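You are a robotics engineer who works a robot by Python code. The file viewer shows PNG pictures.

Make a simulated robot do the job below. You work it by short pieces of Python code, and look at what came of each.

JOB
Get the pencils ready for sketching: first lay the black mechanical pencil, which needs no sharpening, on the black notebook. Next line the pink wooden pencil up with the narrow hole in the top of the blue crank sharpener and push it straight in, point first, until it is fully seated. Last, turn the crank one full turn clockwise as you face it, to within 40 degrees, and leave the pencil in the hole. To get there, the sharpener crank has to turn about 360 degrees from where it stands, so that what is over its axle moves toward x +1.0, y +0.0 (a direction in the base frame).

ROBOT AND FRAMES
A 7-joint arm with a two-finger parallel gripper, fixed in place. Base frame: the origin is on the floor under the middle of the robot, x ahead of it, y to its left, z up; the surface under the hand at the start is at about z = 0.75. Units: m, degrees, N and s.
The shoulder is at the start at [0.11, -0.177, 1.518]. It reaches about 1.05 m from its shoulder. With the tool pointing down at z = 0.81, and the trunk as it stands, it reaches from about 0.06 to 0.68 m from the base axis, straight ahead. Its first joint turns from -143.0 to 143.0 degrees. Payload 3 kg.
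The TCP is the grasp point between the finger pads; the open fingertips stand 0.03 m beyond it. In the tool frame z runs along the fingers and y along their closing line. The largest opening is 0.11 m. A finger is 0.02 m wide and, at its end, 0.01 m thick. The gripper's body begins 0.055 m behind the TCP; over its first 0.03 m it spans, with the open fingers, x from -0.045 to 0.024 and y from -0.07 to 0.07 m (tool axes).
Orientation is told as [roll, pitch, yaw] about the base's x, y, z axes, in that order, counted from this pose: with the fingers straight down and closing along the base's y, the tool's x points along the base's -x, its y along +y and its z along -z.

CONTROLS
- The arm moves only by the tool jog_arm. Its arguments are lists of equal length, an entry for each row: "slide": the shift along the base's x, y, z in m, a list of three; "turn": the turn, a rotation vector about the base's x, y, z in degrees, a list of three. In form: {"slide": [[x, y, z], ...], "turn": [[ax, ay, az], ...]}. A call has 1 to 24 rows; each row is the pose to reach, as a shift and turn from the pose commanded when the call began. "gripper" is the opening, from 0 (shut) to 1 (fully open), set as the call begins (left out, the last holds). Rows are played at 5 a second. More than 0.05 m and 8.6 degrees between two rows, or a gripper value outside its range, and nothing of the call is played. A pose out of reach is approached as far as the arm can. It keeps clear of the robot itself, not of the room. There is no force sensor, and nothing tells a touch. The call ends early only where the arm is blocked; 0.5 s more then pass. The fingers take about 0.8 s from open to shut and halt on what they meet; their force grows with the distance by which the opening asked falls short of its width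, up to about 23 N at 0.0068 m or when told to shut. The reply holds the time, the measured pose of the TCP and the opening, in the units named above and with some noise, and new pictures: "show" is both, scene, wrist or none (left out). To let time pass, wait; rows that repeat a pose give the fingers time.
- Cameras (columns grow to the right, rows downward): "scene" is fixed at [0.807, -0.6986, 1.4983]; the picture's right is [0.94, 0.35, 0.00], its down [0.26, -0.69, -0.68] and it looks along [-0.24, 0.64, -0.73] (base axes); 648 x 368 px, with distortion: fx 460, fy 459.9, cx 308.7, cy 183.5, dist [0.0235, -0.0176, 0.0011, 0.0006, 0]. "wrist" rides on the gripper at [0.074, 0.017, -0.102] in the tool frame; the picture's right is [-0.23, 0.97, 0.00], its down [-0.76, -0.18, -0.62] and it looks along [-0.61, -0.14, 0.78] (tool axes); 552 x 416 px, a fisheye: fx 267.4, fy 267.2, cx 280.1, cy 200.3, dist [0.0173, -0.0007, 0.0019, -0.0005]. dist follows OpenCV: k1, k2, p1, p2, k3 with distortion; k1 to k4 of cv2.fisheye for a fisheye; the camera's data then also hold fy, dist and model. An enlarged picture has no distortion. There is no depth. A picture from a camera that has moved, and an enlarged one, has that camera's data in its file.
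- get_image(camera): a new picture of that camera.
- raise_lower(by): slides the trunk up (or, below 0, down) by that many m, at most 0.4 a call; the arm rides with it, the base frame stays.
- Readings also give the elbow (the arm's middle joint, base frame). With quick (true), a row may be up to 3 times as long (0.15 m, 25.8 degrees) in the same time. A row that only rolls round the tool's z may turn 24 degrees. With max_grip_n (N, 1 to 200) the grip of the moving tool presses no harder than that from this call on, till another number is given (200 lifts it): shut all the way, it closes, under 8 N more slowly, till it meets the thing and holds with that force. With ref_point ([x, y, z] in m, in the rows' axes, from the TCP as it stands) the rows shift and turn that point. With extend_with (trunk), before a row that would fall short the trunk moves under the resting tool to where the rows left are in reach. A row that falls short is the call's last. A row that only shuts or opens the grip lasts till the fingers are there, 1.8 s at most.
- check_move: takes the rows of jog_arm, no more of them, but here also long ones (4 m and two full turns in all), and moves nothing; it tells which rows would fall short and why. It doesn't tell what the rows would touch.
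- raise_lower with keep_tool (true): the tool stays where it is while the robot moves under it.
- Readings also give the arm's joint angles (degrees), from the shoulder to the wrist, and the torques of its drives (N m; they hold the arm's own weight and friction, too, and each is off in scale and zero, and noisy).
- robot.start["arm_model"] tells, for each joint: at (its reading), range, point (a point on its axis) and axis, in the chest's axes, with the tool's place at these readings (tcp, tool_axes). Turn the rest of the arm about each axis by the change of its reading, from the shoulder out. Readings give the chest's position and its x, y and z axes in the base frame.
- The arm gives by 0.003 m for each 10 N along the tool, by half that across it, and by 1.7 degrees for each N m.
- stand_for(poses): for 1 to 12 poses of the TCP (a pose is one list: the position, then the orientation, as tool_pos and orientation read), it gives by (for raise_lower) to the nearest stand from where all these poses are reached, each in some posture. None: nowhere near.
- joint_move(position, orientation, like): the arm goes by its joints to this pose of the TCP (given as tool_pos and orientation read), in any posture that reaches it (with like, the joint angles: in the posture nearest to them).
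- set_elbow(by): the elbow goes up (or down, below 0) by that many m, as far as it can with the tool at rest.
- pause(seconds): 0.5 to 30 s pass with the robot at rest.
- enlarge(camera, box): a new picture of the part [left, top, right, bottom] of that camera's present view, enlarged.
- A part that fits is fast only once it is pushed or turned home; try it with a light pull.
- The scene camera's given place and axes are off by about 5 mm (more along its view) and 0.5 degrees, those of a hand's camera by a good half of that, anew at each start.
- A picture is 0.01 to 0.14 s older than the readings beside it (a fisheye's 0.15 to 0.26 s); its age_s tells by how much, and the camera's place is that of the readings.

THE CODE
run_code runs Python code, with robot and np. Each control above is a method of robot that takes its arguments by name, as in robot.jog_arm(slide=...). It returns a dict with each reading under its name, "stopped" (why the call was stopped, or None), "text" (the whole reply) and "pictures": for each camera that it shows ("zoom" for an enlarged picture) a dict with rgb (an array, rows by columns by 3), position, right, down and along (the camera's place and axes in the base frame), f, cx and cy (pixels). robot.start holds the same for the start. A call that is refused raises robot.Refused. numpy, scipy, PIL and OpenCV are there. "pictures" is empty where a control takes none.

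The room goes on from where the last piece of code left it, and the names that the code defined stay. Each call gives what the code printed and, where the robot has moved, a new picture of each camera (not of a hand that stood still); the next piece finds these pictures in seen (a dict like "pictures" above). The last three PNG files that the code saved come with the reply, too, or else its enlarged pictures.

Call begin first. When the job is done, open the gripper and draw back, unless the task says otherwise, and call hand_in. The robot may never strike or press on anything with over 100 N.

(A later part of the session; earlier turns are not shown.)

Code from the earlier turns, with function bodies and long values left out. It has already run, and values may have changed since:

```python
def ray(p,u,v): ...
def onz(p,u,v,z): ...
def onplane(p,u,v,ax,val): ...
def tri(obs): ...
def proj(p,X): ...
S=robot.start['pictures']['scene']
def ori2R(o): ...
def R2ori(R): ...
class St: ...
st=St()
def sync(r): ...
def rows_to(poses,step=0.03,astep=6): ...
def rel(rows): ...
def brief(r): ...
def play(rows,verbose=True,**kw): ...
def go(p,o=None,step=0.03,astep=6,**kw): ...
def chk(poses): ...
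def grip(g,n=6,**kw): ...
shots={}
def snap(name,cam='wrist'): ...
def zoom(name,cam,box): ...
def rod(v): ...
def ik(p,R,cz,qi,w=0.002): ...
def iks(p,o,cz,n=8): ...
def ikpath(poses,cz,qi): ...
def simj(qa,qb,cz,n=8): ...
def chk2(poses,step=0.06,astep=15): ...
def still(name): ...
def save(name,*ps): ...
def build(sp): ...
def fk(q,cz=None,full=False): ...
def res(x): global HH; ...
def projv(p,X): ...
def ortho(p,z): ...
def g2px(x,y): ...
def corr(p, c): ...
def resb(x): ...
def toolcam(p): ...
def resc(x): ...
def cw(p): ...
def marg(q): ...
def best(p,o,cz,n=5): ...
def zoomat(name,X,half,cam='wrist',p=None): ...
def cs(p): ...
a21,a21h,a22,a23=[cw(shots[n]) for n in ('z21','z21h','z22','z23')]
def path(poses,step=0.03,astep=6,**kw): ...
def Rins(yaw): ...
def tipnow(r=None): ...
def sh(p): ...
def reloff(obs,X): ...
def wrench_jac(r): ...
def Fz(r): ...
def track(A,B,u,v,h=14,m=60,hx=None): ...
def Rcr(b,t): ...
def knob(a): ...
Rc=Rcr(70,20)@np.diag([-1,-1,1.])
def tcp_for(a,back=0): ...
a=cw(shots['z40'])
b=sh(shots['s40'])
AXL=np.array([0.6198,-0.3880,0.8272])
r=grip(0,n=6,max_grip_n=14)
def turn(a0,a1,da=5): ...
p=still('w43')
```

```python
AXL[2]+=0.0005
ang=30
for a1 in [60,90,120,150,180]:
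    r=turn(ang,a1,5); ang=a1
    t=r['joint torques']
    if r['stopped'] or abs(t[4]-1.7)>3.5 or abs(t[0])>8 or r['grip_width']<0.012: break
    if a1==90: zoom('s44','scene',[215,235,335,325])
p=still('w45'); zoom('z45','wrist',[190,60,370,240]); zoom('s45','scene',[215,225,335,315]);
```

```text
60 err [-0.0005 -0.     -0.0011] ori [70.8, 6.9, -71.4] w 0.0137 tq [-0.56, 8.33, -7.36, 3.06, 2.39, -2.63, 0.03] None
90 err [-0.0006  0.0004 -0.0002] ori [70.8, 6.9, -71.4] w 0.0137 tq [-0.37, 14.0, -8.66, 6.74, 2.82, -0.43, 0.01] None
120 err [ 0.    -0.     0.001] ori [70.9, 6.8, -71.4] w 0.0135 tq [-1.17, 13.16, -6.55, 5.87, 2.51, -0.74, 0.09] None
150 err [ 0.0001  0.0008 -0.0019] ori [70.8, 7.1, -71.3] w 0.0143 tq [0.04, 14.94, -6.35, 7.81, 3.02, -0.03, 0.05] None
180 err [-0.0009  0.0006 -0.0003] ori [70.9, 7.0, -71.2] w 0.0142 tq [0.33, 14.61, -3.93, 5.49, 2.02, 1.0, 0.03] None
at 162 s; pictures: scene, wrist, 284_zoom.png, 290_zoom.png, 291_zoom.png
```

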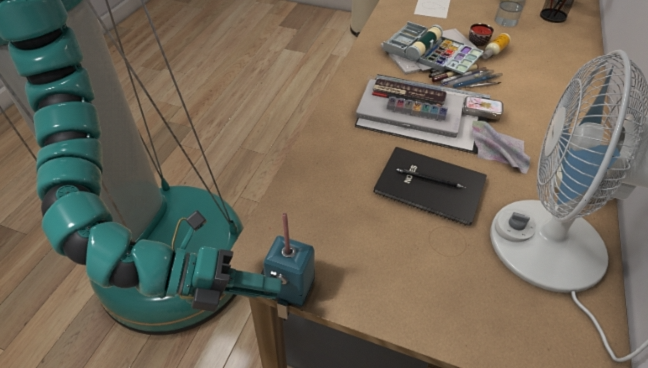

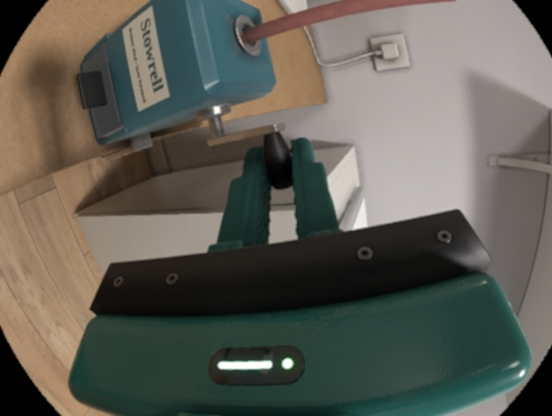

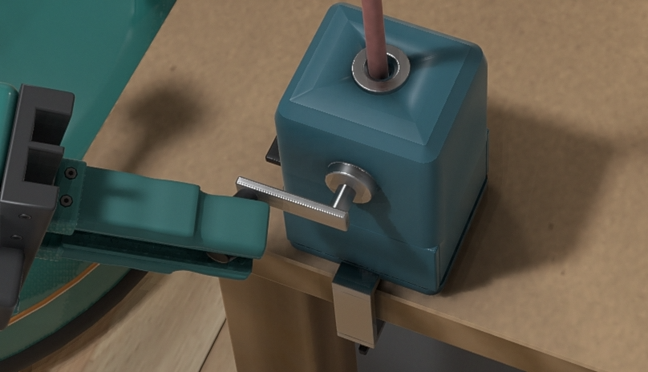

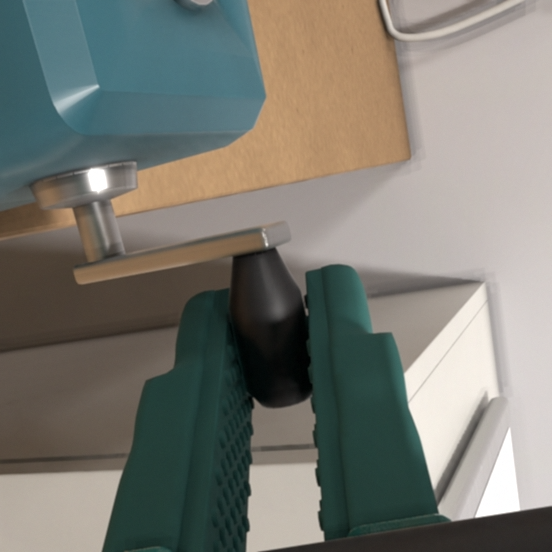

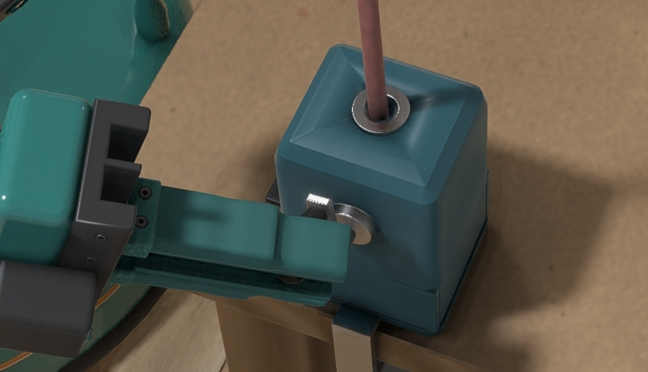

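```python
for a1 in [210,240,270,300,330,362]:
    r=turn(ang,a1,5); ang=a1
    t=r['joint torques']
    if r['stopped'] or abs(t[4]-1.7)>3.5 or abs(t[0])>8 or r['grip_width']<0.012: break
    if a1==270: zoom('s46','scene',[215,235,335,325])
p=still('w47'); zoom('z47','wrist',[190,60,370,240]); zoom('s47','scene',[215,235,335,335]);
```

```text
210 err [0.0013 0.001  0.0004] ori [71.0, 7.0, -71.2] w 0.0136 tq [0.42, 11.46, -1.64, 2.91, 1.39, 1.16, 0.07] None
240 err [0.0041 0.0013 0.0035] ori [71.4, 6.8, -71.3] w 0.0137 tq [0.63, -9.11, 9.1, -8.54, -1.08, -1.0, 0.07] None
270 err [0.0058 0.0009 0.0015] ori [71.4, 6.7, -71.3] w 0.0137 tq [2.07, 1.88, 8.96, -1.36, 0.25, -1.03, 0.03] None
300 err [ 0.0011  0.0021 -0.0007] ori [71.1, 6.9, -71.3] w 0.0136 tq [0.93, 11.77, -0.37, 3.64, 1.21, 0.57, 0.0] None
330 err [ 0.003   0.0012 -0.0001] ori [71.0, 7.0, -71.2] w 0.0137 tq [0.89, 8.87, 0.24, 2.53, 1.13, 0.47, 0.04] None
362 err [ 0.0027 -0.0001  0.0008] ori [71.0, 6.9, -71.3] w 0.0137 tq [2.49, 9.32, 3.55, 3.46, 0.98, 1.23, 0.11] None
at 172 s; pictures: scene, wrist, 296_zoom.png, 302_zoom.png, 303_zoom.png
```

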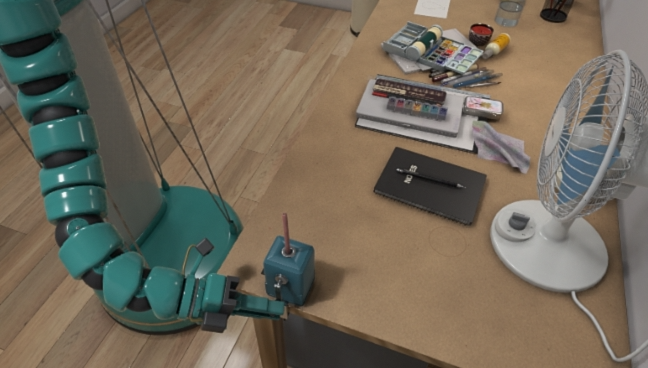

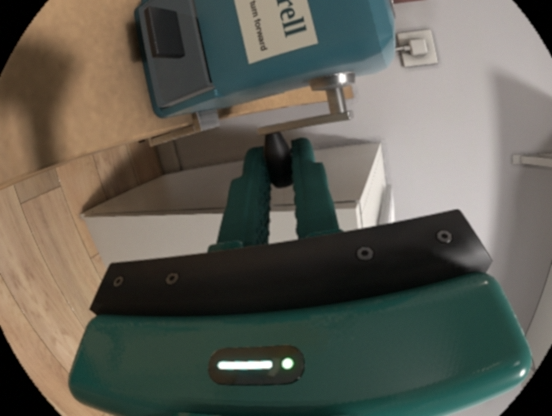

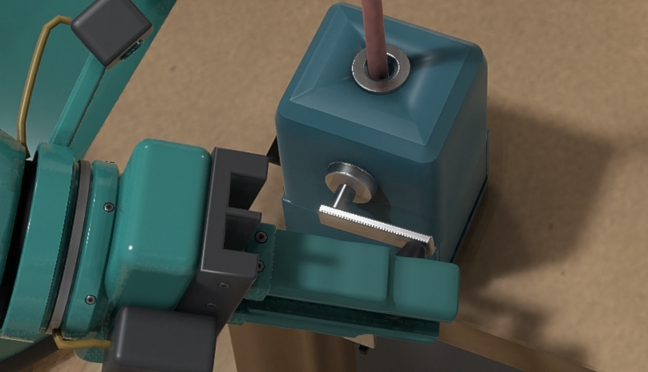

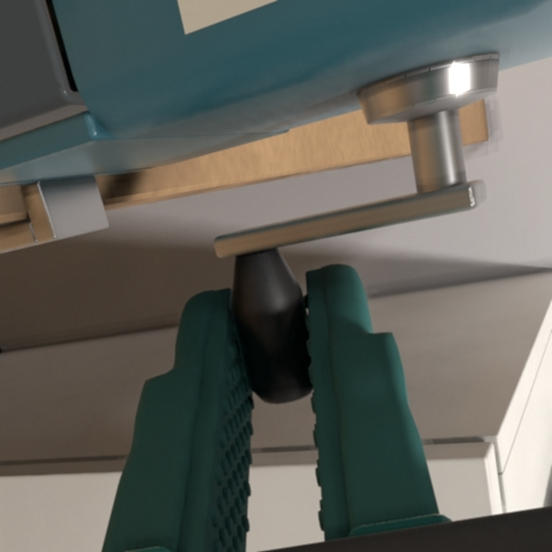

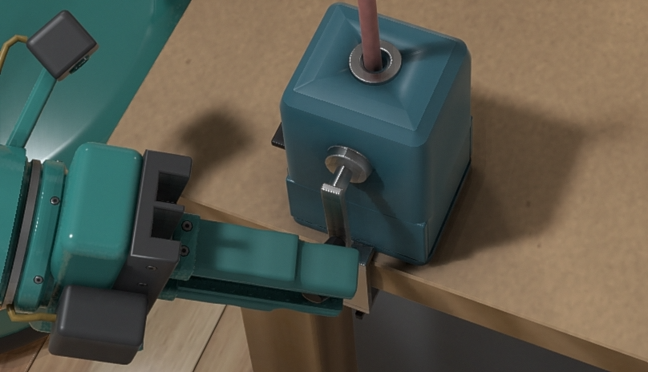

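```python
turn(362,366,2)
grip(0.2,n=4); grip(0.33,n=4)
go(st.pos-Rc[:,2]*0.06,Rc,step=0.01)
p=still('w48')
zoom('s48','scene',[200,235,340,335]); zoom('s49','scene',[235,195,345,267])
print('pencil top vs. after seating',track(shots['s36'],shots['s49'],296,102),'ring',track(shots['s34'],shots['s49'],340,300))
print('knob vs. start',track(shots['s40'],shots['s48'],335,280,20),'armtop',track(shots['s40'],shots['s48'],351,190,12),'tab',track(shots['s40'],shots['s48'],298,138,10))
save('a',shots['s40'],shots['s48']); save('b',shots['s36'],shots['s49'])
```

```text
366 err [0.0028 0.0012 0.0001] ori [71.0, 6.9, -71.3] w 0.0137 tq [1.78, 9.0, 3.24, 2.22, 0.93, 1.02, -0.02] None
t 174.6 pos [0.6021, -0.3922, 0.7973] ori [71.0, 7.0, -71.3] w 0.0218 q [59.6, 6.5, -4.2, 10.6, 70.7, -22.4, -15.3] tq [0.45, 12.09, -3.4, 4.74, 1.65, -0.21, 0.03] elb [0.2526, -0.3411, 0.9783] stopped: None
t 175.8 pos [0.6026, -0.3919, 0.7971] ori [70.9, 6.6, -71.3] w 0.0359 q [59.5, 6.5, -4.3, 10.7, 70.7, -22.4, -15.7] tq [0.46, 11.56, -3.49, 4.65, 1.66, -0.21, 0.07] elb [0.2497, -0.337, 0.9817] stopped: None
t 177.6 pos [0.5495, -0.4098, 0.8162] ori [71.0, 6.6, -71.3] w 0.0359 q [62.0, 4.2, -1.5, 14.7, 71.3, -25.4, -8.4] tq [1.02, 11.17, -2.45, 4.6, 2.02, -0.12, 0.0] elb [0.2085, -0.3344, 0.9725] stopped: None
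pencil top vs. after seating [-0.    0.01  0.98] ring [-0.05 -0.07  0.96]
knob vs. start [-2.85 -1.12  0.91] armtop [0.08 0.11 0.93] tab [-0.03 -0.02  1.  ]
at 178 s; pictures: scene, wrist, a.png, b.png
```

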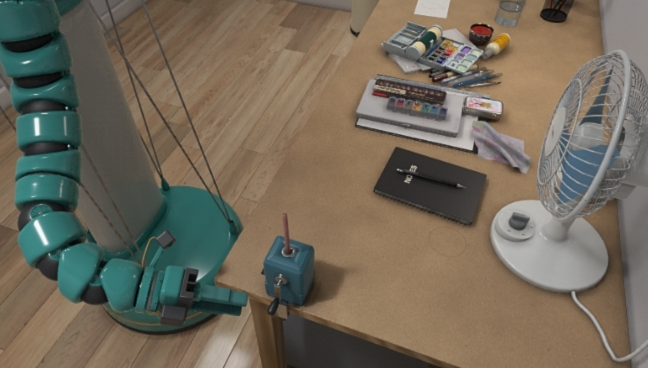

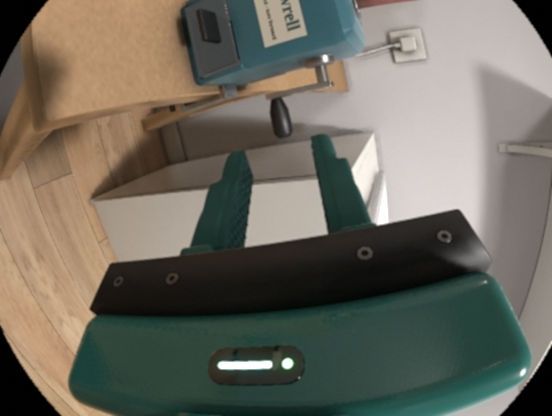

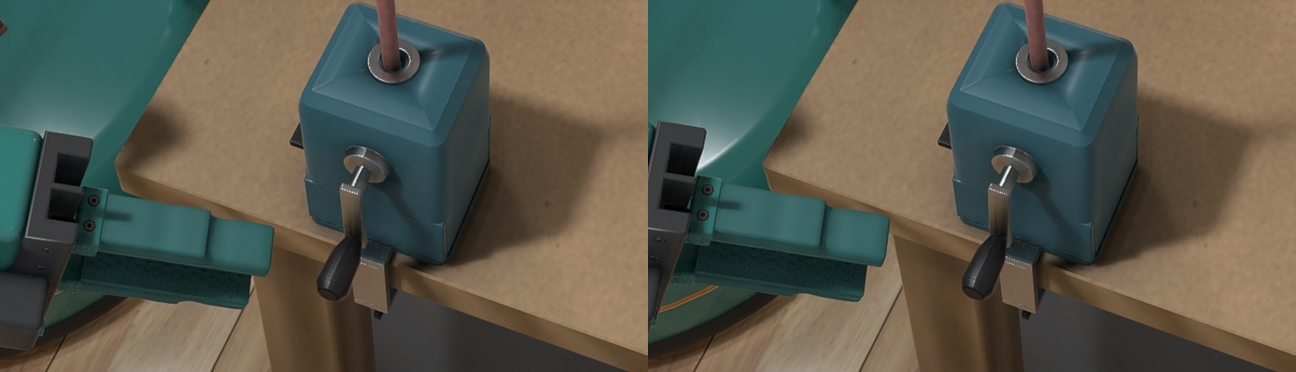

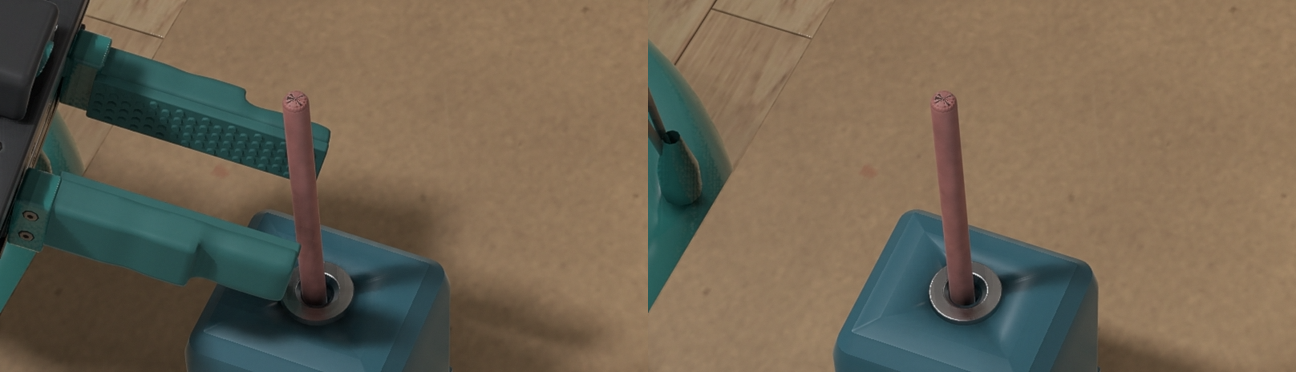

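```python
c=chk2([([0.52,-0.44,0.86],Rc),([0.50,-0.47,0.94],Rc)])
if 'every row' in c['text']:
    path([([0.52,-0.44,0.86],Rc),([0.50,-0.47,0.94],Rc)],step=0.02)
grip(1.0,n=6)
r=robot.pause(seconds=1.5)
e=snap('send','scene'); save('a',S,e)
zoom('s50','scene',[240,130,500,335]); save('b',shots['s50'])
```

```text
3 every row is in reach
t 180.0 pos [0.5008, -0.4695, 0.9398] ori [70.8, 6.7, -71.5] w 0.0359 q [68.9, 3.4, 1.2, 22.0, 73.5, -30.9, 14.7] tq [0.56, 12.04, -0.94, 5.17, 2.31, 0.28, 0.04] elb [0.1701, -0.3635, 1.0034] stopped: None
t 182.2 pos [0.5012, -0.4698, 0.9396] ori [71.1, 6.8, -71.4] w 0.1099 q [69.1, 3.4, 1.1, 21.9, 73.6, -30.9, 14.5] tq [0.23, 11.99, -0.8, 4.73, 2.18, 0.22, 0.1] elb [0.1731, -0.3639, 1.0039] stopped: None
at 184 s; pictures: scene, wrist, a.png, b.png
```

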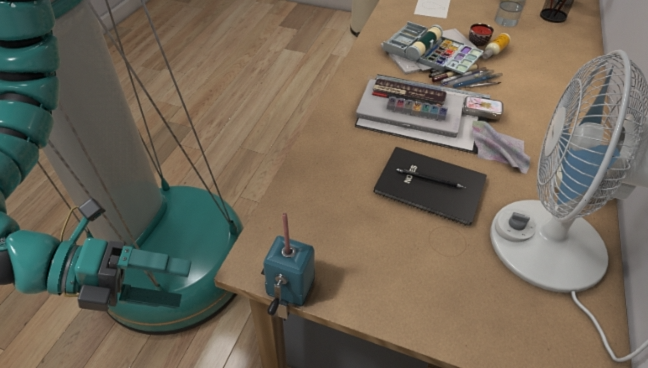

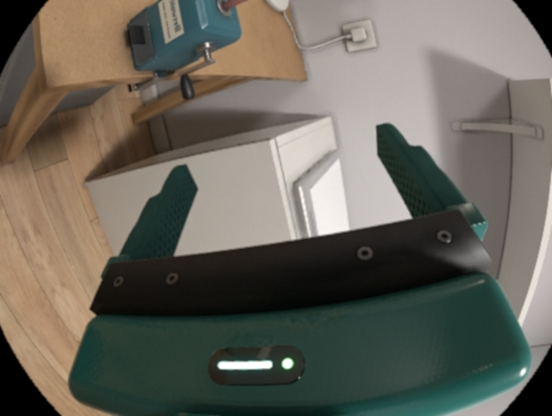

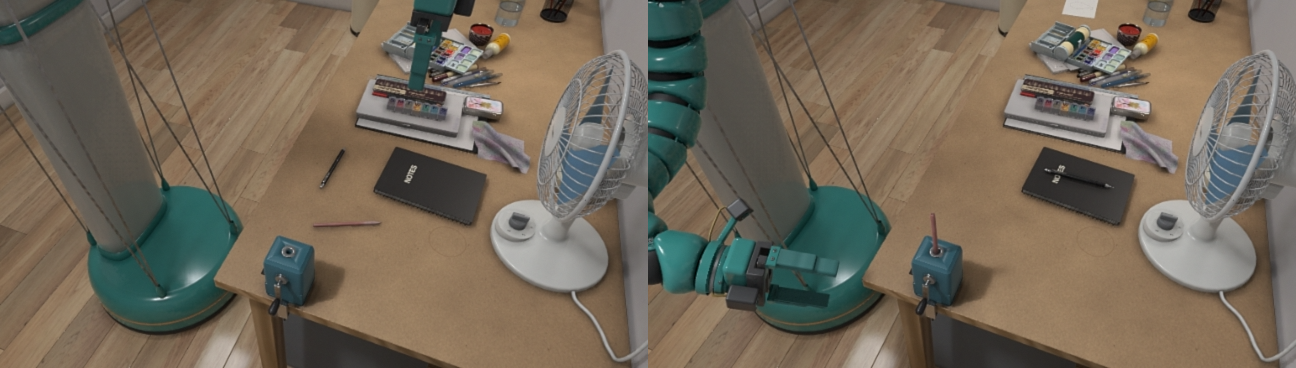

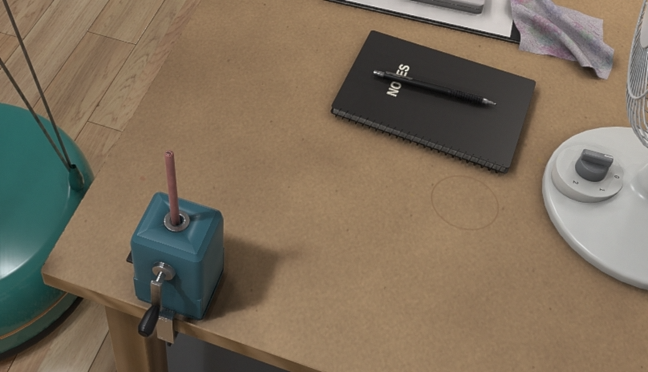

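Request:
hand_in()

```text
Handed in.
```

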